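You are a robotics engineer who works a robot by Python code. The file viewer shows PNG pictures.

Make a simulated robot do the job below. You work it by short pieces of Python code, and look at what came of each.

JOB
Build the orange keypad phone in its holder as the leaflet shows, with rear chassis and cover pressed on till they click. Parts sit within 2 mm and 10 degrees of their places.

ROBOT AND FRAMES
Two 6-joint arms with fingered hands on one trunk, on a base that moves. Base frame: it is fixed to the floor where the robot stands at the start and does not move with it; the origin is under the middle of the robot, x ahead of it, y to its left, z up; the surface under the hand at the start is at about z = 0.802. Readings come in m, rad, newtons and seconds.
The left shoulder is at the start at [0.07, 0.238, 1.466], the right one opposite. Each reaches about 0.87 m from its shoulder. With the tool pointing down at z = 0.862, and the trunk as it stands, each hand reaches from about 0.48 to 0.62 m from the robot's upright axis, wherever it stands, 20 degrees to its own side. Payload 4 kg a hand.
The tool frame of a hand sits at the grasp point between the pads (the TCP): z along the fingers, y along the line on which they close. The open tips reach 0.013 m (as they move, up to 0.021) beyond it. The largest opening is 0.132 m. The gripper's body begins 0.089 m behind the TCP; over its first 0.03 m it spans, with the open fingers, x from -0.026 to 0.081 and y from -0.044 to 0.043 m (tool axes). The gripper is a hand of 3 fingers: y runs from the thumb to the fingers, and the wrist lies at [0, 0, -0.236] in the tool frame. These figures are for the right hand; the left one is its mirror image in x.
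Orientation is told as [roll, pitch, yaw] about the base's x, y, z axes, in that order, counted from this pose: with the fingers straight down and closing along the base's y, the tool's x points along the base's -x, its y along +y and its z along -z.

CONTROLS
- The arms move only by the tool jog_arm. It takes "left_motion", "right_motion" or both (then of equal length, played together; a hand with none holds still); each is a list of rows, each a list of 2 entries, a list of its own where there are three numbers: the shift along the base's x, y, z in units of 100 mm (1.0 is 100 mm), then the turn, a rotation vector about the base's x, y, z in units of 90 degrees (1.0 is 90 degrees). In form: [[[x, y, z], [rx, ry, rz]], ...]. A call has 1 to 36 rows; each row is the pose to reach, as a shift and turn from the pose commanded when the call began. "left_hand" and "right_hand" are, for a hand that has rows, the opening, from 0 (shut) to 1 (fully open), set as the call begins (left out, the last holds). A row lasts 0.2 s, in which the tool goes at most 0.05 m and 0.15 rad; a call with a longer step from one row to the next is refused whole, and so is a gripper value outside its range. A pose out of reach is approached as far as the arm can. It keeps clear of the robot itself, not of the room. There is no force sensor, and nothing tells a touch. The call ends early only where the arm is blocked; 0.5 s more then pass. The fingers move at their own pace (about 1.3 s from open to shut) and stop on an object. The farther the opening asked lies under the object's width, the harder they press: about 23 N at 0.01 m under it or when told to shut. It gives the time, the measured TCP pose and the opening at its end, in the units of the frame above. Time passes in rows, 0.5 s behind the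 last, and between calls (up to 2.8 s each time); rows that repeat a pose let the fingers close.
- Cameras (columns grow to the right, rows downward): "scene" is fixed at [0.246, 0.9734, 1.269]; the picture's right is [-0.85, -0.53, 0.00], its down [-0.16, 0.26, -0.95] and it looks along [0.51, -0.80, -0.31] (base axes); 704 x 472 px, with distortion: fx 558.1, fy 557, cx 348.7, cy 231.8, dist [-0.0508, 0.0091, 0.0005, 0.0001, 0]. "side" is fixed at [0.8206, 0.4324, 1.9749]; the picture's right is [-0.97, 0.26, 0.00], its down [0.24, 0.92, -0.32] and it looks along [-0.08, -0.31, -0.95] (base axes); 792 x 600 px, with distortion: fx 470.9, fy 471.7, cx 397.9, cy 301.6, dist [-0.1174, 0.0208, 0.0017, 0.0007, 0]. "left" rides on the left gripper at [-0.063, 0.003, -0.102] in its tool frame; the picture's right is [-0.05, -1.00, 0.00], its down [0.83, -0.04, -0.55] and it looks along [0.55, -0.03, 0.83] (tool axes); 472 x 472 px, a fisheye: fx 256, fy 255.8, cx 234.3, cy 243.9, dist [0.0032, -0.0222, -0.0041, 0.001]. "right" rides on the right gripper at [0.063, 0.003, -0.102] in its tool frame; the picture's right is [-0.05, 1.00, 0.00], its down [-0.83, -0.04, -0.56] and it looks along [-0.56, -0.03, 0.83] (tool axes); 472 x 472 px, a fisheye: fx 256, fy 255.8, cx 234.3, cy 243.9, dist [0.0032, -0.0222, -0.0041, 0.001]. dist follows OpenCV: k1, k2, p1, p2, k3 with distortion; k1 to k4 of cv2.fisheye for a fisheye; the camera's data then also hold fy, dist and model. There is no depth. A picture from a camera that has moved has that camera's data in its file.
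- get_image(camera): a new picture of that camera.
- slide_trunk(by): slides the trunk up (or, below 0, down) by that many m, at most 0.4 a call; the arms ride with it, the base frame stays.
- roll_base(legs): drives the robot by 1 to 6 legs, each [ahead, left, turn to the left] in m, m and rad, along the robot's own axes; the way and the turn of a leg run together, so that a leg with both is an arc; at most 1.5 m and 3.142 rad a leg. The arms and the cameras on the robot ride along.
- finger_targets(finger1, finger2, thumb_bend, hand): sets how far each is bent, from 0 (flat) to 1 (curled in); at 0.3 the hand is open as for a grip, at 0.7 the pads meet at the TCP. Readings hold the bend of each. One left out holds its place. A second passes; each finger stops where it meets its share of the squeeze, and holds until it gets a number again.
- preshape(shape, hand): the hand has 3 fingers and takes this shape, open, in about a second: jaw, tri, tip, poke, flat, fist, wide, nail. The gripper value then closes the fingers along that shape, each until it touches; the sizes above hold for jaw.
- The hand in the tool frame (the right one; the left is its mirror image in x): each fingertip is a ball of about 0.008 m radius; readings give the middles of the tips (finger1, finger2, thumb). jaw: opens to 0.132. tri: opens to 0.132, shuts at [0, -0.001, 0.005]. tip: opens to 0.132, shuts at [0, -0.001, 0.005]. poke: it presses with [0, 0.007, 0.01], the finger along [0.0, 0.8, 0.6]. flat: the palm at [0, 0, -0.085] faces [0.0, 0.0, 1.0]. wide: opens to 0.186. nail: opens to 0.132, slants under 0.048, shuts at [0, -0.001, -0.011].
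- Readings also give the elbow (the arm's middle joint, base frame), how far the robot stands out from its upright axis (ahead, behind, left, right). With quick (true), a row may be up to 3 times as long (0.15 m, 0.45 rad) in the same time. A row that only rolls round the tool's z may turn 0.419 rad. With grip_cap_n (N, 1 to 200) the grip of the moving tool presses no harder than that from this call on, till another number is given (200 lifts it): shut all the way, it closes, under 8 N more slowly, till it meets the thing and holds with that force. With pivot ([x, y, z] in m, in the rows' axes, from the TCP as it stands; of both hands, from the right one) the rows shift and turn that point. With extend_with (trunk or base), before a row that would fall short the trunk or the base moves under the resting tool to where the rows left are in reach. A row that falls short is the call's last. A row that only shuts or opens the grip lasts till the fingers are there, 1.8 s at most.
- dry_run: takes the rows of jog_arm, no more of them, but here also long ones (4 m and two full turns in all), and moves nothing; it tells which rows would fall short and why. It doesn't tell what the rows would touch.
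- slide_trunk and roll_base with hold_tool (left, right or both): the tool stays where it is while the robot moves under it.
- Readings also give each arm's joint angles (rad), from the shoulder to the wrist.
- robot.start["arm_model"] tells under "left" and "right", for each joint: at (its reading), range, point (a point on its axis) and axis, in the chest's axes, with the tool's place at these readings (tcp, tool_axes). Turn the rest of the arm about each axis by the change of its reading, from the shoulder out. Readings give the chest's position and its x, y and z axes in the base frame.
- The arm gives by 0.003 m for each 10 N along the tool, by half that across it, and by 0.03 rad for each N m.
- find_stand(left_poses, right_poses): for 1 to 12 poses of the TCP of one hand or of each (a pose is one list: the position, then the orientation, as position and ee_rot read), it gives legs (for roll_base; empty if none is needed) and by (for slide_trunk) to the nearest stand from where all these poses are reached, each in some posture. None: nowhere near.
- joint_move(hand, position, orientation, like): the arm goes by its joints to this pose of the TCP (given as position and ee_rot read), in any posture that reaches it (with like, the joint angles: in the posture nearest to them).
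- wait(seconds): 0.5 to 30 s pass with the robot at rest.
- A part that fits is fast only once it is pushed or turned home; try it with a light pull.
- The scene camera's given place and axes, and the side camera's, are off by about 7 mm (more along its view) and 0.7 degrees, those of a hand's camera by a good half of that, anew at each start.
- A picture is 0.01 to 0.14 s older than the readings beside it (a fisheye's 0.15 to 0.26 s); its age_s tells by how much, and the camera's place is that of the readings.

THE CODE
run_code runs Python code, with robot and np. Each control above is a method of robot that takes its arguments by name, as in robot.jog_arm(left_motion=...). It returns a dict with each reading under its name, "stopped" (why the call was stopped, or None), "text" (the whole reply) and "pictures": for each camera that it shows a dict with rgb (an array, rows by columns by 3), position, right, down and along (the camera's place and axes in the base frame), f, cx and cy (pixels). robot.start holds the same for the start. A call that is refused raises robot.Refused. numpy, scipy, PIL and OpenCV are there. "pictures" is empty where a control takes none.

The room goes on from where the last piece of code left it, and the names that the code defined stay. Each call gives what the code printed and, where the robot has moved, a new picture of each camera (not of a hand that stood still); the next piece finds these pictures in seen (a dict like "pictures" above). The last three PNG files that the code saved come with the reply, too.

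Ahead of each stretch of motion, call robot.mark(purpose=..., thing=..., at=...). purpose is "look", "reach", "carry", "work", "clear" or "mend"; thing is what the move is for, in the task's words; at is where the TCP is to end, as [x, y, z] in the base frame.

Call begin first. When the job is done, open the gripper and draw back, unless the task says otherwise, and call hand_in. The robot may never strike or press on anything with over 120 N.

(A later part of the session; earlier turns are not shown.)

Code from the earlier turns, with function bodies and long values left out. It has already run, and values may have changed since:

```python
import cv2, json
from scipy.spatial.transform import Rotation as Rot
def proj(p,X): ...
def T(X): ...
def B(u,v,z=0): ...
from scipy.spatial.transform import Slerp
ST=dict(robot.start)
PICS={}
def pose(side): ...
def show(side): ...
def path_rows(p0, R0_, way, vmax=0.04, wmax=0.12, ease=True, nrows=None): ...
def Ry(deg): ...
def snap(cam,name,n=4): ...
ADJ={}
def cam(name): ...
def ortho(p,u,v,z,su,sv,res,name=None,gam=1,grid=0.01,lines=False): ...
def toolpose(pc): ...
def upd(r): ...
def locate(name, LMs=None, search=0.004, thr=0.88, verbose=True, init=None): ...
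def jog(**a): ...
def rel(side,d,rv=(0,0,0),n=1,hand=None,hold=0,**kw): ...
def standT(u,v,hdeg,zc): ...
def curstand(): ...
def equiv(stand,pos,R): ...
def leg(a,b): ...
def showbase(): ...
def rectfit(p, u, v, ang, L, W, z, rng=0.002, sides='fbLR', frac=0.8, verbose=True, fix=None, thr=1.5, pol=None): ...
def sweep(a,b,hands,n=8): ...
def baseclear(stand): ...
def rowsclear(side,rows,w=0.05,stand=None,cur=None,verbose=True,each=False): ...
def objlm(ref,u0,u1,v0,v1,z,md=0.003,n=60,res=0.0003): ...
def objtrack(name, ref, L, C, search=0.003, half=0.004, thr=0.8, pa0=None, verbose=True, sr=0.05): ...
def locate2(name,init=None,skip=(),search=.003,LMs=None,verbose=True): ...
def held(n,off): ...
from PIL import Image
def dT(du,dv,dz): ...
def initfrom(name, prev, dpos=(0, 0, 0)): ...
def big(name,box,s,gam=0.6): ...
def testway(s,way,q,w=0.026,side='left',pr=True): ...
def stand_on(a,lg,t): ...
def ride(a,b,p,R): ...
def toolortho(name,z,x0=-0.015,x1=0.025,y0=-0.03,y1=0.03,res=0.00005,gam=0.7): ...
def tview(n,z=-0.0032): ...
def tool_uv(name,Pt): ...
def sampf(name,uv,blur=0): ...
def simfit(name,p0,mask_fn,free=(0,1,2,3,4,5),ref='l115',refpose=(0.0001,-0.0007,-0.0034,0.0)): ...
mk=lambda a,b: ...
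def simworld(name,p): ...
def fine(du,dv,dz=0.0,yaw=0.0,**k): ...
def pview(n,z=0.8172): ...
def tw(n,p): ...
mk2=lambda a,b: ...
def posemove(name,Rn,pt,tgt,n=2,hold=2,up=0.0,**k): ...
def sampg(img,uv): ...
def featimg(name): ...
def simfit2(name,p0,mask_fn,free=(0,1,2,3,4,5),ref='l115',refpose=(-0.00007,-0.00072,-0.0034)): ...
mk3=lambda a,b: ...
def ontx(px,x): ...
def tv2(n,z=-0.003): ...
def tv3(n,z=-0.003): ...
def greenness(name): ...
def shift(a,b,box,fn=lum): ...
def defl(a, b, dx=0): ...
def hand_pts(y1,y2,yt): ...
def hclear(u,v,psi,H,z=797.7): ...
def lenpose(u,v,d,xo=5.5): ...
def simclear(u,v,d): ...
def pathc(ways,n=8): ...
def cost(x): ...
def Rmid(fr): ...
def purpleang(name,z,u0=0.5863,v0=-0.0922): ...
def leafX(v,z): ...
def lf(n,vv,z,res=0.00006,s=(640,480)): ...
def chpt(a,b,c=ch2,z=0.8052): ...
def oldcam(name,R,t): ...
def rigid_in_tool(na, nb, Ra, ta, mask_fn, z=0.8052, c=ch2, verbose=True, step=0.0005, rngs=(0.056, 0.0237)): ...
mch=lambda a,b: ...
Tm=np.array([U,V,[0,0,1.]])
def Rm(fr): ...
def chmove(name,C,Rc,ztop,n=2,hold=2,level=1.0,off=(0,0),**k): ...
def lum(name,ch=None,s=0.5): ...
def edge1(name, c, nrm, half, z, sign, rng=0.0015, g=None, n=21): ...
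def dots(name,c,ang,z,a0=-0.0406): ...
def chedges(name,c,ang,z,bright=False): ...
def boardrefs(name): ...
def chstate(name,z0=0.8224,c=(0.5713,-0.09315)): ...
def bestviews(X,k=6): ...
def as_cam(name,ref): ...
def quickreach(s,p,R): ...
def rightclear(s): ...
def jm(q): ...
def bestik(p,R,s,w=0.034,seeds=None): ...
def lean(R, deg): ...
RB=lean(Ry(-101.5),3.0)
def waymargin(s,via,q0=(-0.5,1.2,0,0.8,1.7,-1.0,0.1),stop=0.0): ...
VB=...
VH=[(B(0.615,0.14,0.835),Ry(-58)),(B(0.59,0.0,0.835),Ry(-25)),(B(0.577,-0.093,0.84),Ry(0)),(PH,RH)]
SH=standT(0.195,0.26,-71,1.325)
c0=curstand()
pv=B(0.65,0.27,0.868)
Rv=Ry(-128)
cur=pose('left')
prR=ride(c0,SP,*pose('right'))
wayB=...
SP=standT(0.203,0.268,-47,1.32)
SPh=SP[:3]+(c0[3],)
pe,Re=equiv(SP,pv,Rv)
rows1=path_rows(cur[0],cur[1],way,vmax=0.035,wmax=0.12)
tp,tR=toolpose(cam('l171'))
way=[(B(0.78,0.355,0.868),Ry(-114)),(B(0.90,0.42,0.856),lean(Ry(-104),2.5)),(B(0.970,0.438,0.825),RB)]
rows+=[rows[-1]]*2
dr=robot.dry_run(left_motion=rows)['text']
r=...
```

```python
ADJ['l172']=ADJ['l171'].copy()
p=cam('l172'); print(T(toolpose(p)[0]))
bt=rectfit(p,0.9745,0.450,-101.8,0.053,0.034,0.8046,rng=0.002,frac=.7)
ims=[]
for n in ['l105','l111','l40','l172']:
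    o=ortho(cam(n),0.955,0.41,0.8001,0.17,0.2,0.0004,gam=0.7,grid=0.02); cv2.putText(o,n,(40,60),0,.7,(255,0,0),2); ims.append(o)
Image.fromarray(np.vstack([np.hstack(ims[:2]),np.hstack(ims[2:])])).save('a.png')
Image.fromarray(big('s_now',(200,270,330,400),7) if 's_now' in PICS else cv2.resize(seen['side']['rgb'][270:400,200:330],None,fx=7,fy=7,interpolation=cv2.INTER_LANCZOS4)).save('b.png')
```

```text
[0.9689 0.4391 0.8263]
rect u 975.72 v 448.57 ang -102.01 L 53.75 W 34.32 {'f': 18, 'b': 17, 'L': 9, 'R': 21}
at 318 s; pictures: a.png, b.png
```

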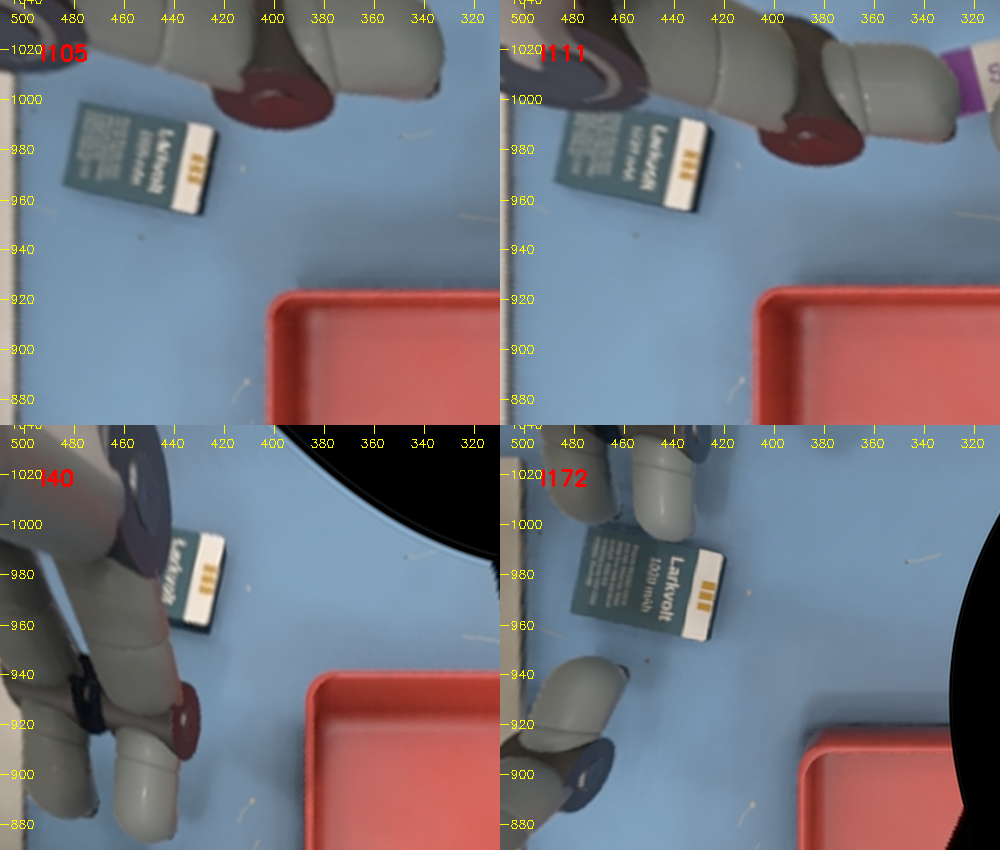

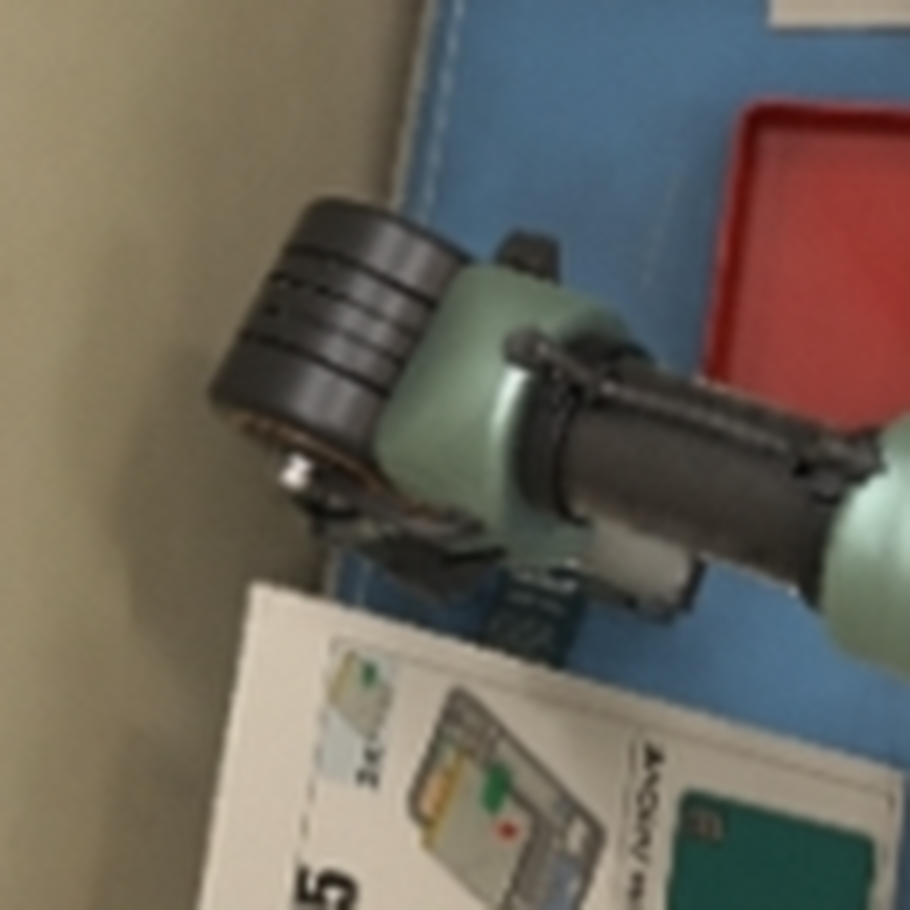

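```python
ZB=0.8054
bt=rectfit(cam('l172'),*bt,ZB,rng=0.0012,frac=.7); CB=B(bt[0],bt[1],ZB)
def ab_of(X,c): 
    t=np.radians(c[2]); d=T(X)[:2]-np.array(c[:2]); return d@[np.cos(t),np.sin(t)],d@[-np.sin(t),np.cos(t)]
LB=[l for l in objlm('l172',0.948,1.0,0.416,0.484,ZB,md=0.002,n=90,res=0.0002) if -0.0235<ab_of(l['X'],bt)[0]<0.0235 and abs(ab_of(l['X'],bt)[1])<0.0135]; print(len(LB))
# local static marks
LML=[]
for u,v in ((0.973,0.410),(0.945,0.4505),(0.888,0.4095),(0.985,0.346),(0.9965,0.4955),(0.881,0.414)):
    X=B(u,v,0.8001); LML.append(dict(ref='l172',uv=proj(cam('l172'),X),X=X,obs={'l172':proj(cam('l172'),X)},ok=True))
tp,tR=toolpose(cam('l172')); Rn=lean(Ry(bt[2]),2.5)
pn=CB-Rn@np.array([0.0015,-0.0003,-0.0055]); print(T(pn))
rows=path_rows(tp,tR,[(pn+[0,0,0.010],Rn),(pn,Rn)],vmax=0.007); rows+=[rows[-1]]*2
o=rowsclear('left',rows,0.036,cur=(tp,tR))
r=jog(left_motion=rows); show('left'); print(r['stopped'])
snap('left','l173',n=8); ADJ['l173']=ADJ['l172'].copy(); print(locate('l173',LMs=LML,search=0.004,thr=0.6))
Cb1,Rb1,tb1=objtrack('l173','l172',LB,CB,search=0.004,pa0=cam('l173'),half=0.003,thr=.7)
a=ortho(cam('l173'),0.975,0.450,ZB,0.09,0.09,0.0001,gam=0.6,name='a.png')
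```

```text
rect u 975.55 v 448.05 ang -102.03 L 53.38 W 34.01 {'f': 20, 'b': 15, 'L': 12, 'R': 21}
74
[0.9756 0.4468 0.7998]
left 8 rows; min clear (d,sphere,row) {'teal': (0.013, 12, 3), 'teal_side': (0.013, 12, 3), 'wall': (0.023, 7, 3), 'tray': (0.055, 5, 0)} ikerr 0.0 q6 min -1.39 q2 0.85 0.89 elbow min 0.69 q7 -0.02 0.09
left pos [1.0678 0.1089 0.7994] T [0.9757 0.4472 0.7994] rpy [  -0.1    2.4 -120.7] w 0.0356 q [0.349, 0.86, 0.0, 0.707, 0.782, -1.321, -0.014] base [0.2826, 0.1885, -1.149] chest 1.3216 t 319.8
None
few landmarks 3
None
l173 n 69 med 0.16 centre [978.99 447.9  805.08] rot(u,v,z) [ 0.34 -0.03 -0.03] in tool [ 2.57  1.13 -5.81]
at 320 s; pictures: scene, left, side, a.png
```

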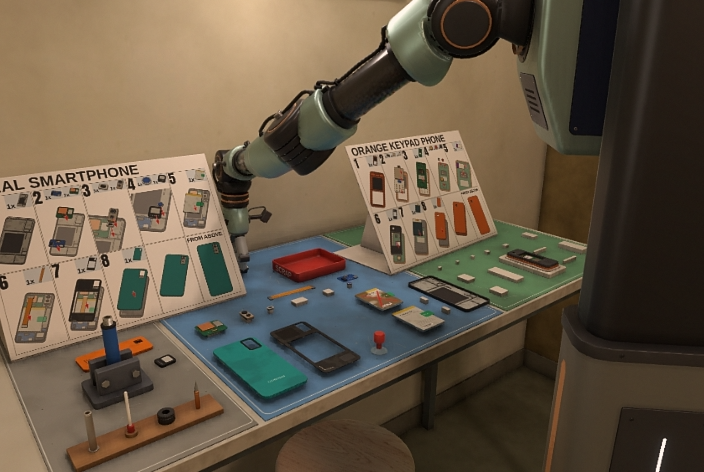

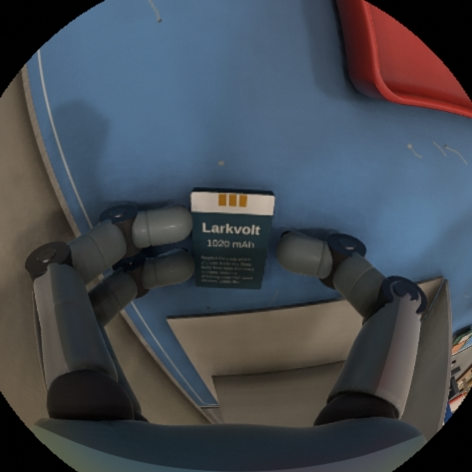

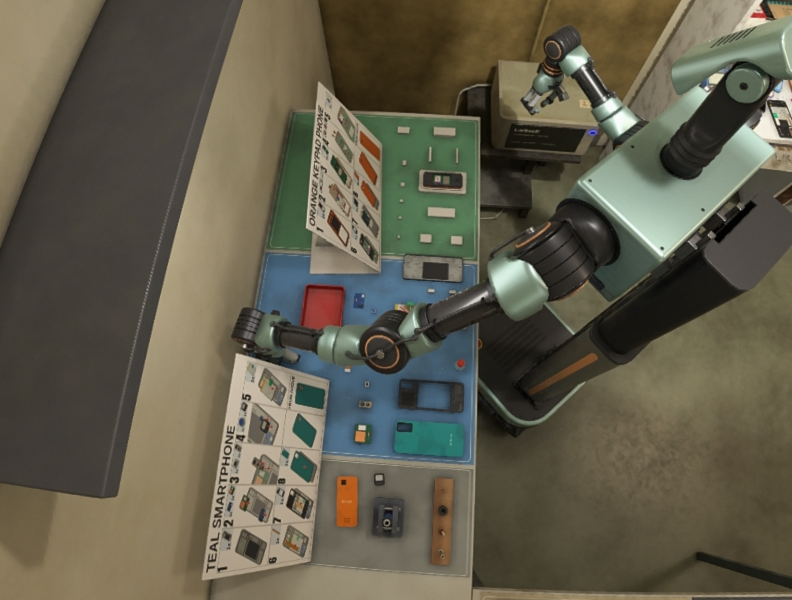

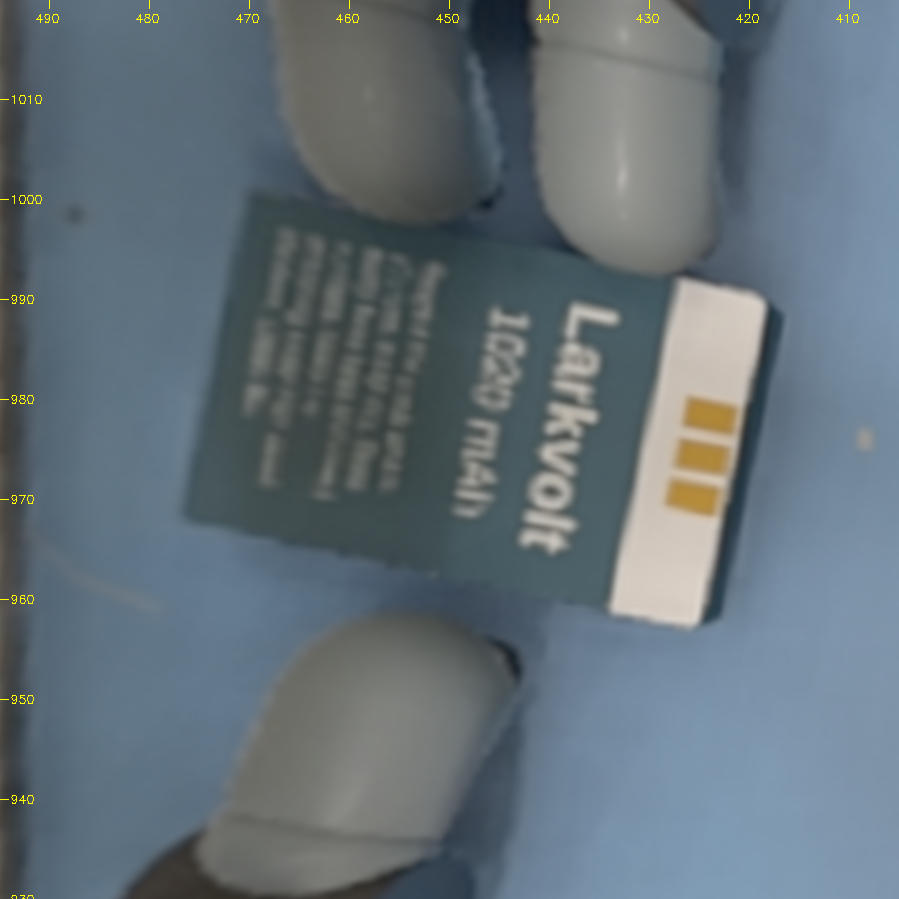

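```python
locate('l173',LMs=LB+LML,search=0.006,thr=0.7)
r=rel('left',[0,0,0],n=1,hand=0.16,hold=2,grip_cap_n=4)
print({k:ST[k] for k in ST if 'left' in k and ('tip' in k or 'bend' in k)})
snap('left','l174',n=6); initfrom('l174','l173')
Cb2,Rb2,tb2=objtrack('l174','l172',LB,CB,search=0.004,pa0=cam('l174'),half=0.003,thr=.7)
robot.mark(purpose='carry',thing='battery',at=B(0.577,-0.0933,0.820).tolist())
r=rel('left',dT(0,-0.001,0.007),n=2,hold=3)
print({k:ST[k] for k in ST if 'left' in k and ('tip' in k or 'bend' in k)})
snap('left','l175',n=6); initfrom('l175','l173',dT(0,-0.001,0.007))
Cb3,Rb3,tb3=objtrack('l175','l172',LB,CB,search=0.005,pa0=oldcam('l174',Rb2,tb2),half=0.003,thr=.7)
a=np.hstack([cv2.resize(PICS[n]['rgb'][165:310,160:310],None,fx=4,fy=4,interpolation=cv2.INTER_LANCZOS4) for n in('l174','l175')]); Image.fromarray((255*(a/255)**.6).astype(np.uint8)).save('a.png')
```

```text
l173 n 71 med 0.1 adj [ 0.0022 -0.0008  0.0019 -0.0045  0.0014 -0.0019] tool T [0.974  0.4461 0.7994] rpy [   0.08    2.27 -120.99]
left pos [1.068  0.109  0.8007] T [0.9759 0.4474 0.8007] rpy [   0.     2.6 -120.8] w 0.0288 q [0.347, 0.862, 0.0, 0.71, 0.782, -1.323, -0.012] base [0.2826, 0.1885, -1.149] chest 1.3217 t 321.0
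{'left_bend': [0.67, 0.67, 0.5], 'left_fingertips': [[-0.0123, 0.0214, -0.0109], [0.0119, 0.0221, -0.0117], [-0.0001, -0.0235, -0.012]]}
l174 n 68 med 0.15 centre [973.31 449.09 804.42] rot(u,v,z) [ 0.17  0.01 -1.05] in tool [ 2.97 -1.29 -4.95]
left pos [1.0686 0.1066 0.8064] T [0.9772 0.4453 0.8064] rpy [   0.     2.6 -120.8] w 0.0274 q [0.339, 0.871, 0.0, 0.735, 0.791, -1.337, 0.0] base [0.2826, 0.1885, -1.149] chest 1.3216 t 322.1
{'left_bend': [0.67, 0.67, 0.5], 'left_fingertips': [[-0.0127, 0.0209, -0.0109], [0.0116, 0.0207, -0.0108], [0.0007, -0.0231, -0.0123]]}
l175 n 65 med 0.18 centre [973.39 447.86 810.2 ] rot(u,v,z) [0.28 0.88 0.  ] in tool [ 2.72 -1.17 -3.74]
at 322 s; pictures: scene, left, side, a.png
```

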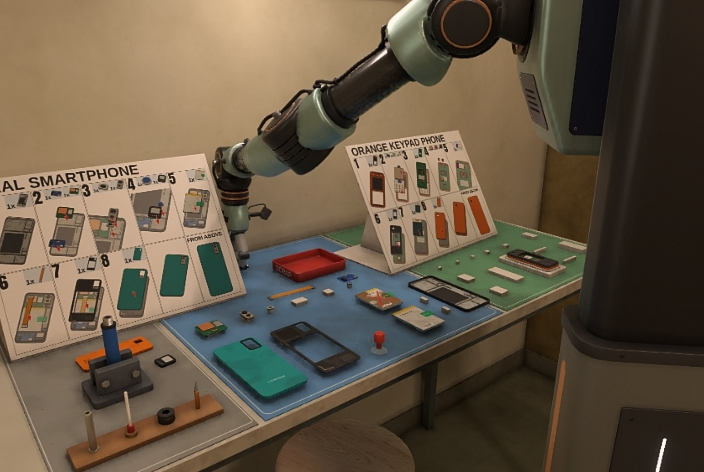

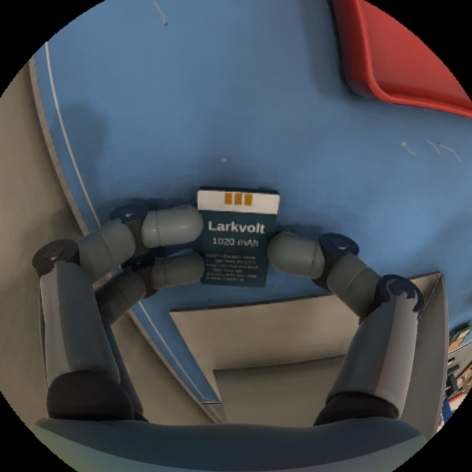

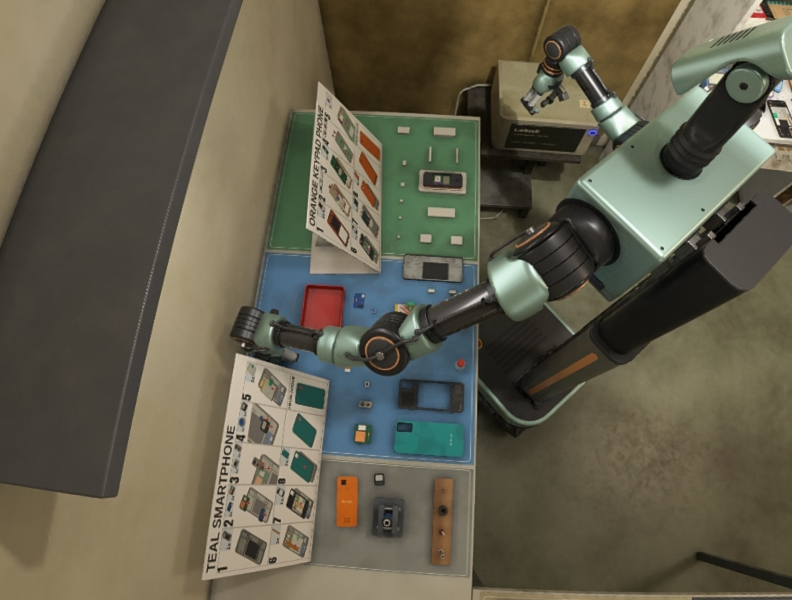

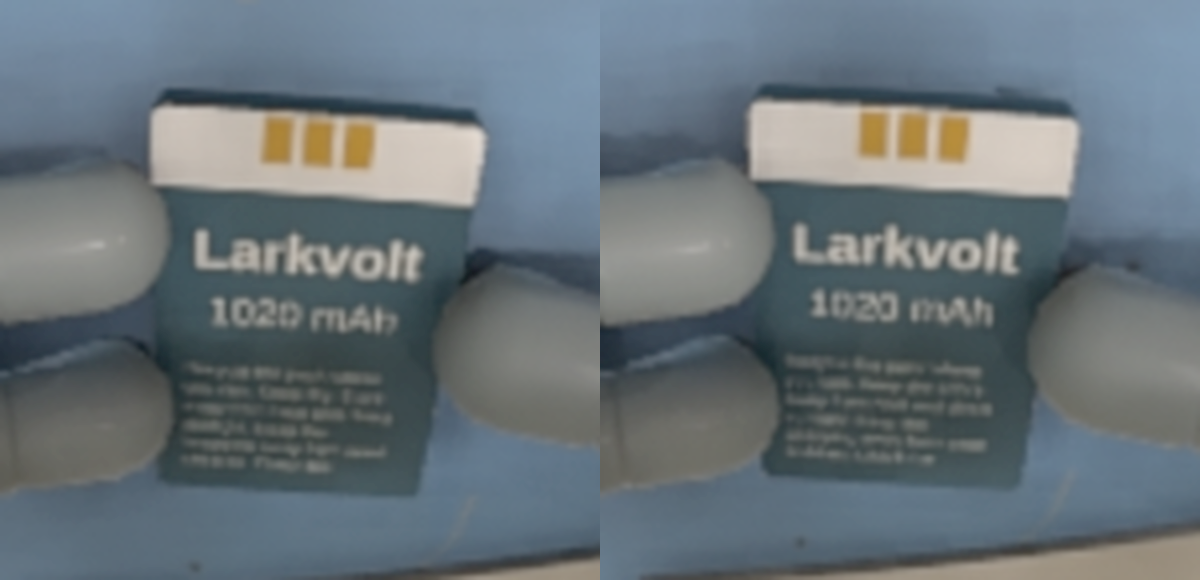

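```python
tp,tR=toolpose(cam('l175'))
way=[(B(0.965,0.440,0.826),lean(Ry(-100),2.5)),(B(0.90,0.432,0.836),lean(Ry(-92),2)),(B(0.80,0.39,0.834),Ry(-75)),(B(0.70,0.335,0.826),Ry(-54)),(B(0.635,0.30,0.824),Ry(-40))]
rows=path_rows(tp,tR,way,vmax=0.044,wmax=0.14); rows+=[rows[-1]]
o=rowsclear('left',rows,0.03,cur=(tp,tR))
dr=robot.dry_run(left_motion=rows)['text']; print(dr[:60])
if 'every row is in reach' in dr:
    r=jog(left_motion=rows); show('left'); print(r['stopped'])
    print({k:ST[k] for k in ST if 'left' in k and ('tip' in k or 'bend' in k)})
    snap('left','l176',n=6); ADJ['l176']=ADJ['l171'].copy(); locate('l176',search=0.006)
    Cb4,Rb4,tb4=objtrack('l176','l172',LB,CB,search=0.003,pa0=oldcam('l175',Rb3,tb3),half=0.003,thr=.7)
    mb=lambda a,b:(abs(b)<0.012)&(a>-0.023)&(a<0.0245)
    rigid_in_tool('l175','l176',Rb3,tb3,mb,z=ZB,c=bt,step=0.0004,rngs=(0.026,0.017))
    a=np.hstack([cv2.resize(PICS[n]['rgb'][165:310,160:310],None,fx=4,fy=4,interpolation=cv2.INTER_LANCZOS4) for n in('l175','l176')]); Image.fromarray((255*(a/255)**.6).astype(np.uint8)).save('a.png')
```

```text
left 12 rows; min clear (d,sphere,row) {'teal': (0.022, 12, 0), 'teal_side': (0.021, 9, 0), 'wall': (0.037, 7, 0), 'tray': (0.012, 0, 4)} ikerr 0.0 q6 min -1.58 q2 0.64 1.29 elbow min 0.91 q7 0.14 2.05
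every row is in reach
left fingertips at the last pose, as n
left pos [0.7019 0.081  0.8242] T [0.6383 0.3029 0.8242] rpy [ -0.3   0.1 -58.3] w 0.0265 q [-0.534, 0.707, 0.0, 2.196, 0.599, -1.539, 2.093] base [0.2826, 0.1885, -1.149] chest 1.3201 t 325.3
None
{'left_bend': [0.68, 0.68, 0.5], 'left_fingertips': [[-0.0127, 0.0209, -0.0109], [0.0116, 0.0207, -0.0108], [0.0007, -0.0231, -0.0123]]}
l176 n 52 med 0.49 adj [ 0.0021 -0.0002  0.0005 -0.0051 -0.0025 -0.0027] tool T [0.6364 0.3005 0.8235] rpy [ -0.38  -0.12 -58.35]
l176 n 68 med 0.17 centre [633.61 301.93 826.93] rot(u,v,z) [-1.    1.37 62.78] in tool [ 3.07 -0.75 -3.43]
l175 l176 shift in tool mm [0.51 0.33 0.62] rot deg [-0.72  2.04 -0.02]
at 325 s; pictures: scene, left, side, a.png
```

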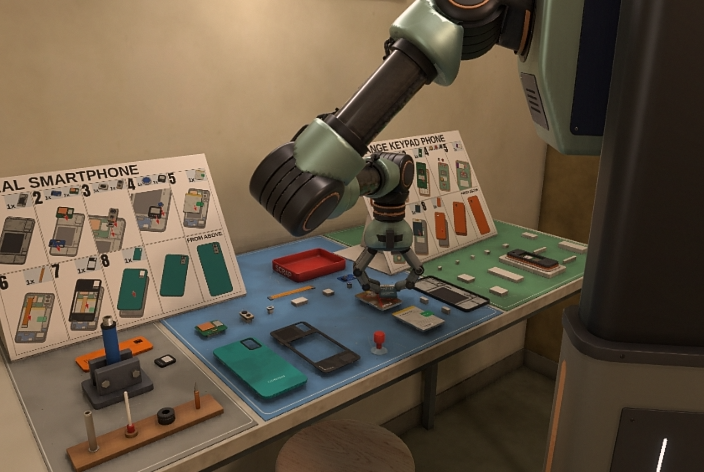

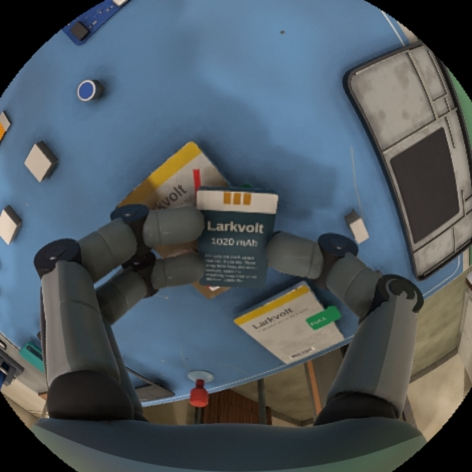

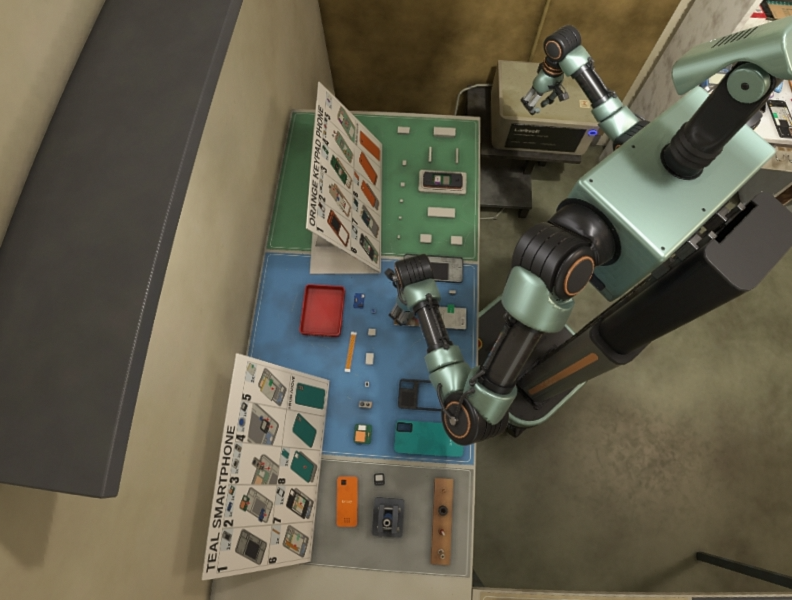

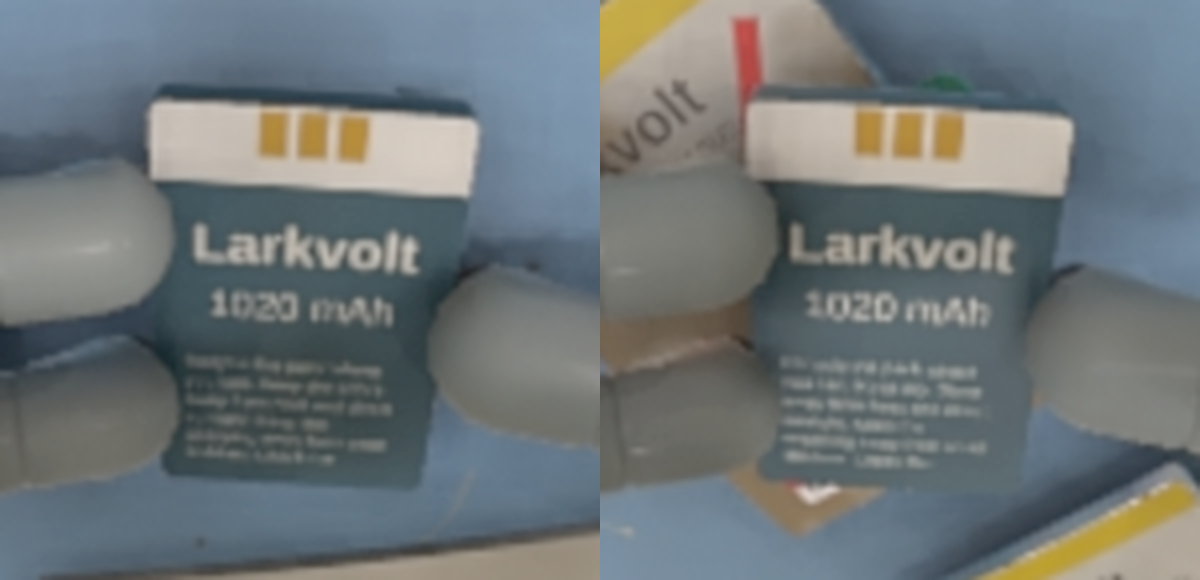

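```python
c0=curstand(); SH=standT(0.195,0.262,-71,c0[3]); lg=leg(c0,SH); print(lg)
sweep(c0,SH,{'left':pose('left')+(0.034,),'right':pose('right')+(0.013,)},n=5)
print(waymargin(SH,VH,(-0.4,0.7,0,2.1,0.6,-1.6,1.8))[0])
r=upd(robot.roll_base(legs=[lg])); showbase(); show('left')
snap('left','l177',n=6); ADJ['l177']=ADJ['l176'].copy(); locate('l177',search=0.012)
Cb5,Rb5,tb5=objtrack('l177','l172',LB,CB,search=0.003,pa0=oldcam('l176',Rb4,tb4),half=0.003,thr=.7)
rigid_in_tool('l176','l177',Rb4,tb4,mb,z=ZB,c=bt,step=0.0004,rngs=(0.026,0.017))
```

```text
[0.00038389659780698317, -0.014067084374680119, -0.4183056682909079]
0.0 stool 0.047 [('l', [0.638, 0.303, 0.824], 0.095, 'orange', 13), ('r', [0.303, -0.31, 0.895], 0.423, 'orange_back', 6)]
0.25 stool 0.045 [('l', [0.637, 0.255, 0.824], 0.083, 'orange_back', 0), ('r', [0.24, -0.319, 0.895], 0.484, 'orange_back', 6)]
0.5 stool 0.047 [('l', [0.63, 0.208, 0.824], 0.053, 'orange_back', 3), ('r', [0.176, -0.321, 0.895], 0.509, 'rwall', 12)]
0.75 stool 0.06 [('l', [0.619, 0.162, 0.824], 0.056, 'orange_back', 3), ('r', [0.111, -0.317, 0.895], 0.513, 'rwall', 12)]
1.0 stool 0.071 [('l', [0.603, 0.117, 0.824], 0.072, 'orange_back', 3), ('r', [0.048, -0.306, 0.895], 0.523, 'rwall', 12)]
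[0.28, 0.14, 0.13, 0.17]
stand T [0.1903 0.2592] heading rel -70.47 chest 1.3205 stopped None t 327.1
left pos [ 0.6095 -0.0821  0.8229] T [0.6034 0.1187 0.8229] rpy [ -0.3   0.1 -81.8] w 0.0265 q [-0.534, 0.705, 0.0, 2.194, 0.597, -1.538, 2.091] base [0.2637, 0.184, -1.558] chest 1.3205 t 327.1
l177 n 38 med 0.35 adj [ 0.0013 -0.0009  0.0016 -0.0039 -0.0001 -0.0017] tool T [0.6036 0.117  0.8228] rpy [ -0.35  -0.08 -81.8 ]
l177 n 68 med 0.20 centre [601.59 119.42 826.23] rot(u,v,z) [-0.64  1.55 39.33] in tool [ 3.01 -0.7  -3.41]
l176 l177 shift in tool mm [-0.08  0.03 -0.03] rot deg [ 0.   -0.04 -0.11]
at 327 s; pictures: scene, right, left, side
```

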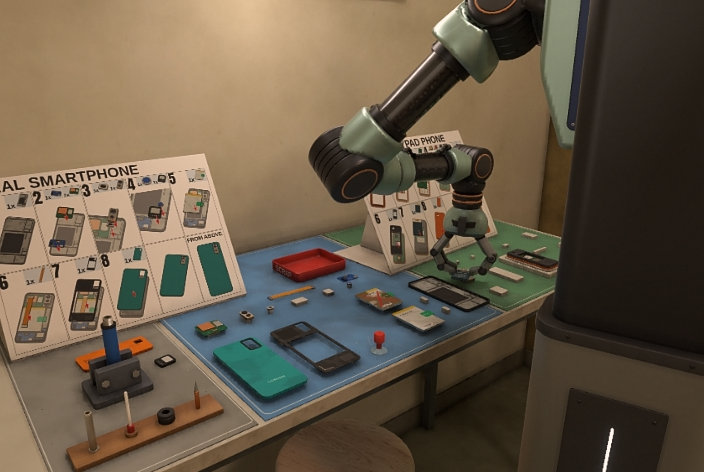

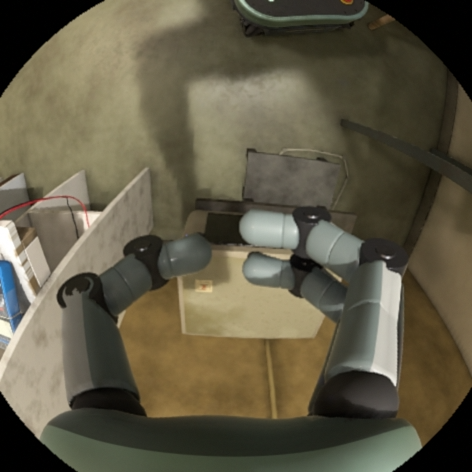

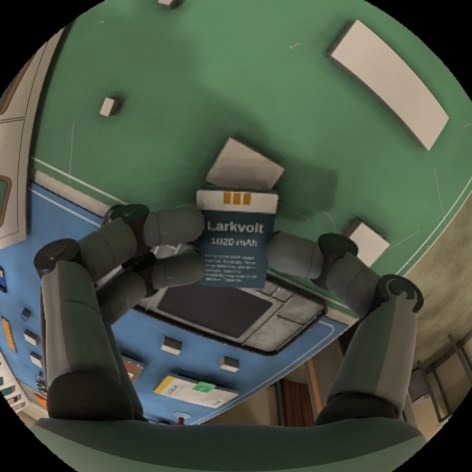

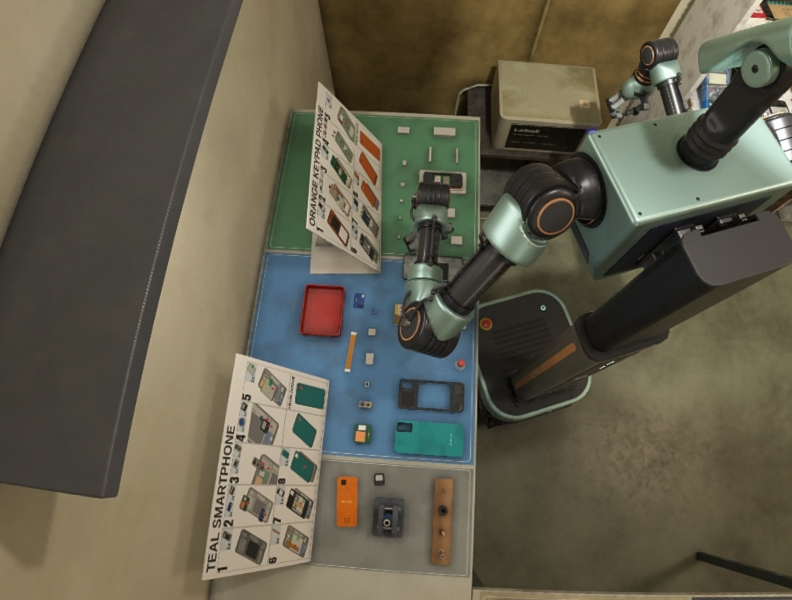

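```python
BAY=(0.5750,-0.0933); RgB=Rot.from_rotvec([0,0,np.radians(-0.1-bt[2])]).as_matrix()
tp,tR=toolpose(cam('l177')); dR=RgB@Rb5.T; print(np.degrees(Tm@Rot.from_matrix(dR).as_rotvec()))
Rf=dR@tR; pin=(Cb5-tp)@tR
pf=B(BAY[0],BAY[1],0.8315)-Rf@pin; print(T(pf))
def Rm(fr): return Slerp([0,1],Rot.from_matrix(np.array([tR,Rf])))(fr).as_matrix()
way=[(B(0.592,0.02,0.830),Rm(.45)),(B(0.580,-0.07,0.832),Rm(.88)),(pf,Rf)]
rows=path_rows(tp,tR,way,vmax=0.035,wmax=0.135); rows+=[rows[-1]]*3
o=rowsclear('left',rows,0.03,cur=(tp,tR))
dr=robot.dry_run(left_motion=rows)['text']; print(dr[:100])
if 'every row is in reach' in dr:
    r=jog(left_motion=rows); show('left'); print(r['stopped'])
    snap('left','l178',n=8); ADJ['l178']=ADJ['l177'].copy(); locate('l178',search=0.006); locate2('l178',skip=('p_far','p_near','p_R1','p_R2','p_L1','p_L2','h_near'))
    Cb6,Rb6,tb6=objtrack('l178','l172',LB,CB,search=0.003,pa0=oldcam('l177',Rb5,tb5),half=0.003,thr=.7)
    a=ortho(cam('l178'),0.577,-0.0933,0.8224,0.135,0.08,0.00014,gam=0.55,name='a.png')
```

```text
[ 1.6568 -0.4921 62.587 ]
[ 0.578  -0.0925  0.8281]
left 13 rows; min clear (d,sphere,row) {} ikerr 0.0 q6 min -1.89 q2 0.03 0.62 elbow min 1.66 q7 2.1 2.8
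every row is in reach
left fingertips at the last pose, as now bent (base frame): [[0.536, -0.257, 0
left pos [ 0.5169 -0.275   0.8292] T [ 0.5779 -0.0937  0.8292] rpy [  1.4   0.5 -19. ] w 0.0265 q [0.168, 0.026, 0.0, 1.676, 0.028, -1.866, 2.8] base [0.2636, 0.184, -1.558] chest 1.3195 t 329.8
None
l178 n 22 med 0.49 adj [ 0.0029 -0.0001  0.0024 -0.006   0.0007 -0.0015] tool T [ 0.5779 -0.095   0.8275] rpy [  1.38   0.29 -19.25]
h_far -0.04  h_L1 0.03  h_L2 -0.05  h_R1 0.03  h_R2 -0.12  
 l178 pts 22 adj [ 0.0028 -0.0005  0.0023 -0.0029 -0.0003 -0.0019] tool T [577.98 -94.98 827.61] rp [1.31 0.46] psi -0.44
l178 n 68 med 0.19 centre [575.1  -95.62 830.93] rot(u,v,z) [  0.04  -0.16 101.91] in tool [ 2.9  -0.59 -3.31]
at 330 s; pictures: scene, left, side, a.png
```

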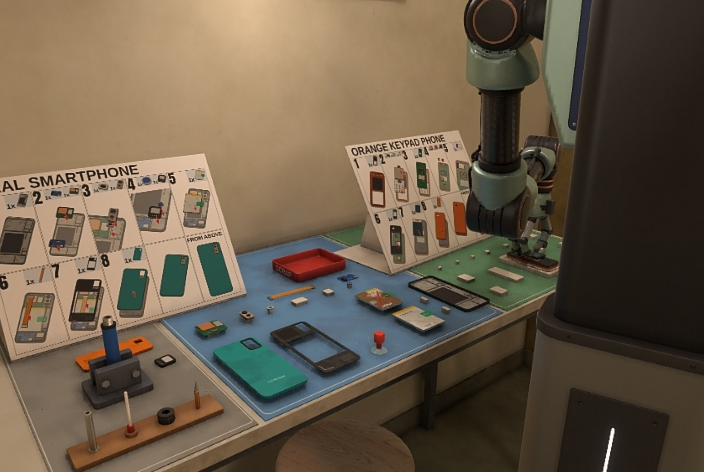

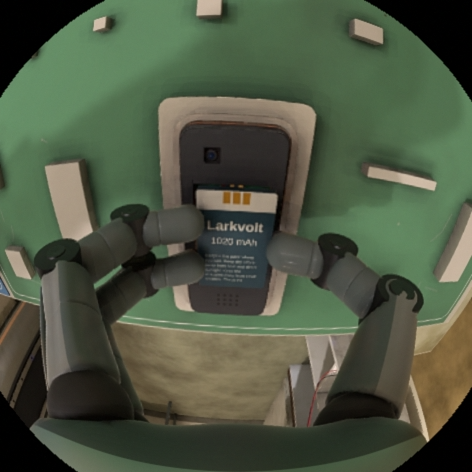

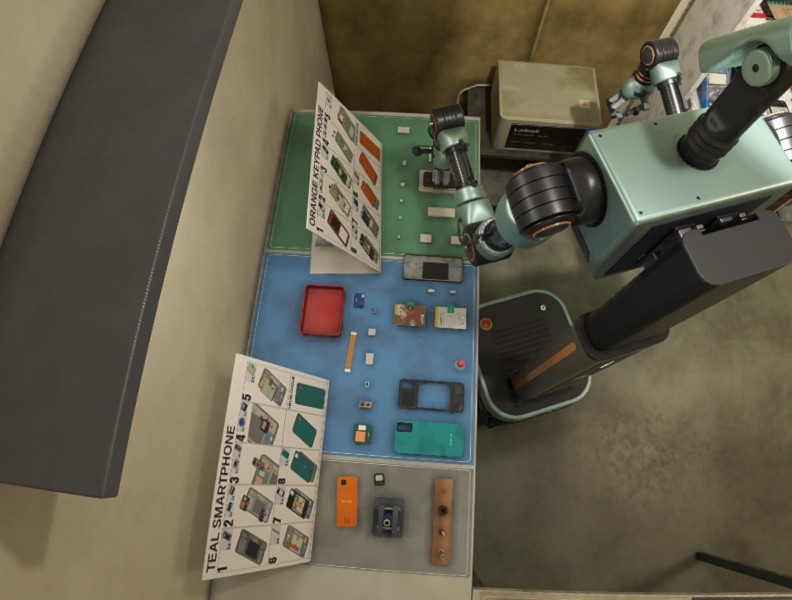

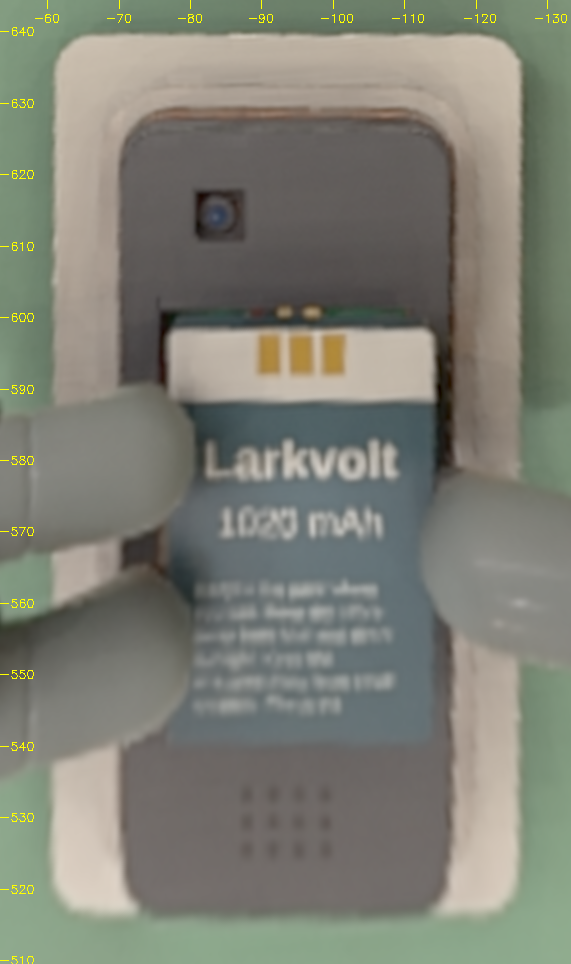

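```python
SK2=('p_far','p_near','p_R1','p_R2','p_L1','p_L2','h_near')
def chfar(name,z=0.8224):
    R={}
    R['dots']=(dots(name,(0.5701,-0.0933),-0.1,z).mean(0)*1e3).round(2).tolist()
    R['hole_far']=round((0.6178+edge1(name,(0.6178,-0.0842),(1,0),0.002,z,+1))*1e3,2); R['hole_near']=round((0.611+edge1(name,(0.611,-0.0842),(1,0),0.002,z,-1))*1e3,2)
    R['hole_L']=round((-0.0808+edge1(name,(0.6143,-0.0808),(0,1),0.002,z,+1,rng=.001))*1e3,2); R['hole_R']=round((-0.0876+edge1(name,(0.6143,-0.0876),(0,1),0.002,z,-1,rng=.001))*1e3,2)
    R['wfar']=round((0.6012+edge1(name,(0.6012,-0.083),(1,0),0.004,z,+1,g=lum(name,(1,0,0)),rng=.001))*1e3,2)
    return R
print(chfar('l178'))
def bmove(name,C,Rc,tgt,n=2,hold=3,level=0.0,**k):
    tp,tR=toolpose(cam(name)); rvv=Rot.from_matrix(RgB@Rc.T).as_rotvec(); rvv[:2]*=level
    return posemove(name,Rot.from_rotvec(rvv).as_matrix()@tR,(C-tp)@tR*1000,B(*tgt),n=n,hold=hold,**k)
d=bmove('l178',Cb6,Rb6,(0.5742,-0.0935,0.8287))
snap('left','l179',n=8); ADJ['l179']=ADJ['l178'].copy(); locate2('l179',skip=SK2); print(chfar('l179'))
Cb7,Rb7,tb7=objtrack('l179','l172',LB,CB,search=0.002,pa0=oldcam('l178',Rb6,tb6),half=0.003,thr=.7)
a=ortho(cam('l179'),0.600,-0.0933,0.8224,0.045,0.06,0.00006,gam=0.5,grid=0.005,name='a.png')
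```

```text
{'dots': [529.41, -93.4], 'hole_far': np.float64(617.91), 'hole_near': np.float64(610.61), 'hole_L': np.float64(-80.59), 'hole_R': np.float64(-87.64), 'wfar': np.float64(601.3)}
shift [-0.9   2.12 -2.23] turn [-0.   -0.    0.02]
left pos [ 0.5172 -0.2711  0.8251] T [ 0.577  -0.09    0.8251] rpy [  1.4   0.5 -19.1] w 0.0263 q [0.155, 0.026, 0.0, 1.681, 0.028, -1.861, 2.798] base [0.2636, 0.184, -1.558] chest 1.3195 t 330.9
h_far -0.02  h_L1 0.02  h_L2 -0.04  h_R1 0.08  h_R2 -0.07  
 l179 pts 20 adj [ 0.0025  0.0005  0.0005 -0.0057 -0.0016 -0.0037] tool T [576.92 -91.68 824.66] rp [1.33 0.4 ] psi -0.53
{'dots': [529.23, -92.94], 'hole_far': np.float64(617.76), 'hole_near': np.float64(610.54), 'hole_L': np.float64(-80.27), 'hole_R': np.float64(-87.52), 'wfar': np.float64(601.19)}
l179 n 68 med 0.20 centre [573.99 -92.34 827.9 ] rot(u,v,z) [  0.04  -0.16 101.81] in tool [ 2.94 -0.61 -3.23]
at 331 s; pictures: scene, left, side, a.png
```

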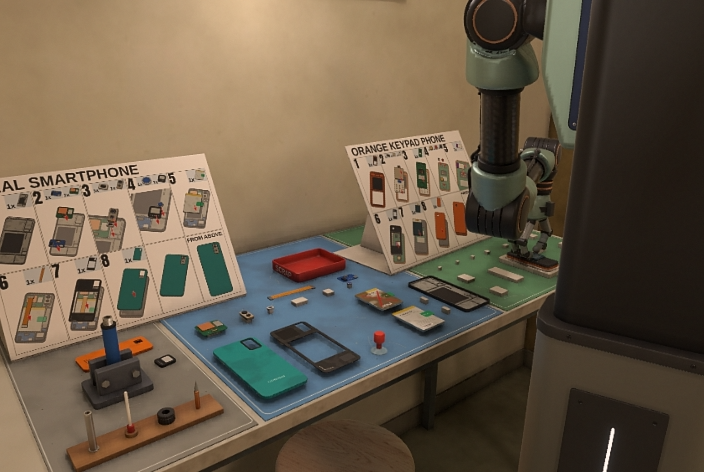

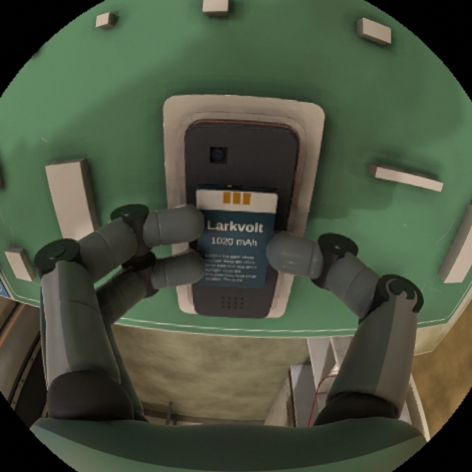

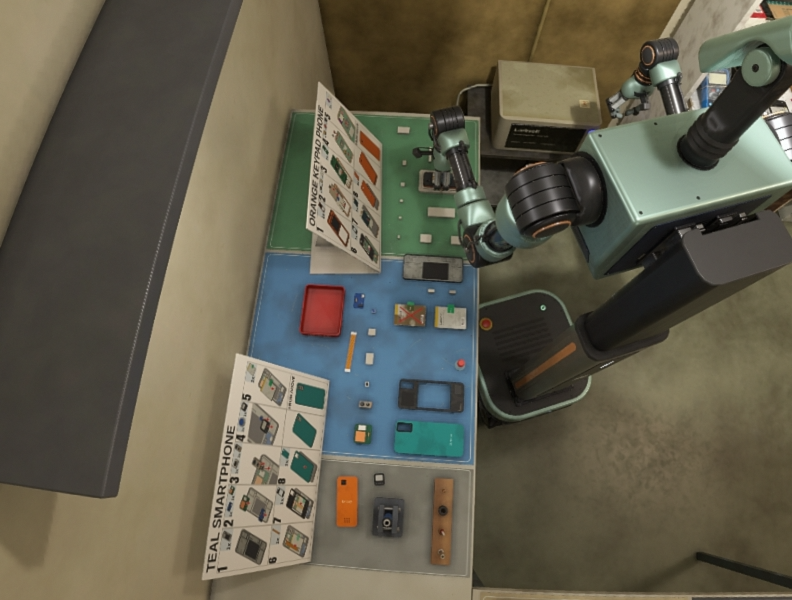

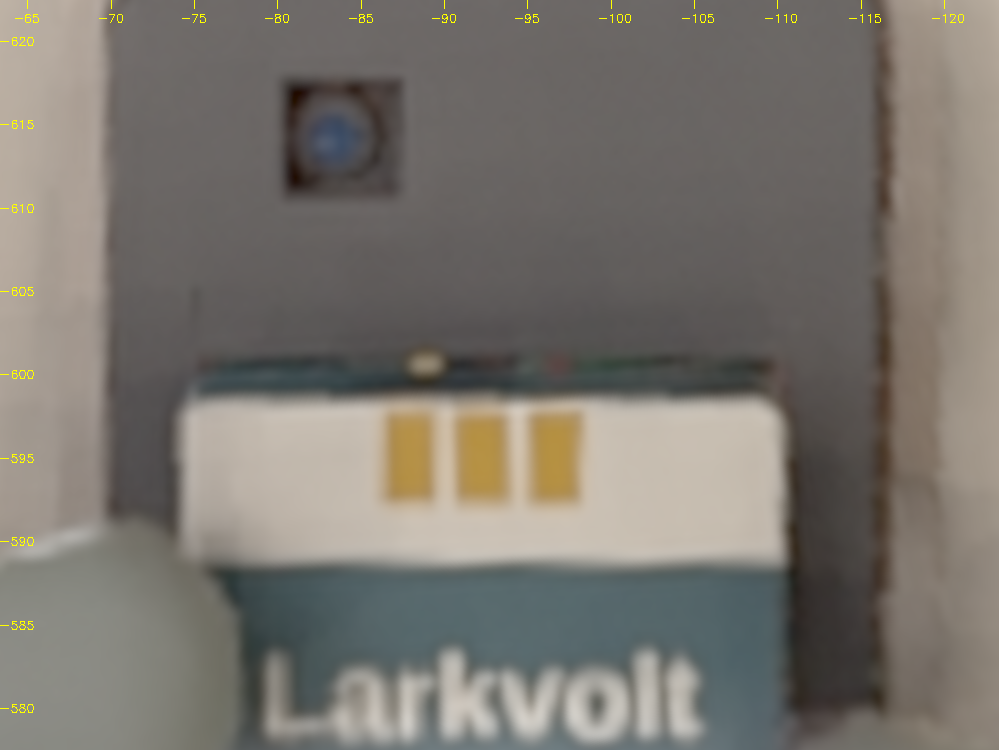

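```python
r=rel('left',dT(0.0001,-0.0010,0),n=1,hold=3)
def bstate(name,prevname,Rp,tp_):
    ADJ[name]=ADJ[prevname].copy(); locate2(name,skip=SK2,verbose=False); F=chfar(name)
    C,R,t=objtrack(name,'l172',LB,CB,search=0.002,pa0=oldcam(prevname,Rp,tp_),half=0.003,thr=.7)
    X=T(C)*1e3; vc=(F['dots'][1]+(F['hole_L']+F['hole_R'])/2-9.15)/2
    print({k:(v if k=='dots' else float(v)) for k,v in F.items()},'tool',(T(toolpose(cam(name))[0])*1e3).round(2)); print('front gap %.2f  side offset %.2f  top %.2f'%(F['hole_far']-16.6-(X[0]+26.69),X[1]-vc,X[2]))
    return C,R,t
snap('left','l180',n=8); Cb8,Rb8,tb8=bstate('l180','l179',Rb7,tb7)
a=ortho(cam('l180'),0.600,-0.0933,0.8224,0.045,0.06,0.00006,gam=0.5,grid=0.005,name='a.png')
```

```text
left pos [ 0.5185 -0.2711  0.8255] T [ 0.5782 -0.0895  0.8255] rpy [  1.4   0.5 -19.1] w 0.0263 q [0.159, 0.026, 0.0, 1.677, 0.028, -1.859, 2.798] base [0.2636, 0.184, -1.558] chest 1.3195 t 331.8
l180 n 67 med 0.19 centre [574.31 -93.34 827.97] rot(u,v,z) [  0.07  -0.16 101.81] in tool [ 2.93 -0.6  -3.24]
{'dots': [529.27, -92.9], 'hole_far': 617.85, 'hole_near': 610.7, 'hole_L': -80.23, 'hole_R': -87.27, 'wfar': 601.09} tool [577.22 -92.69 824.72]
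front gap 0.25  side offset -0.44  top 827.97
at 332 s; pictures: scene, side, a.png
```

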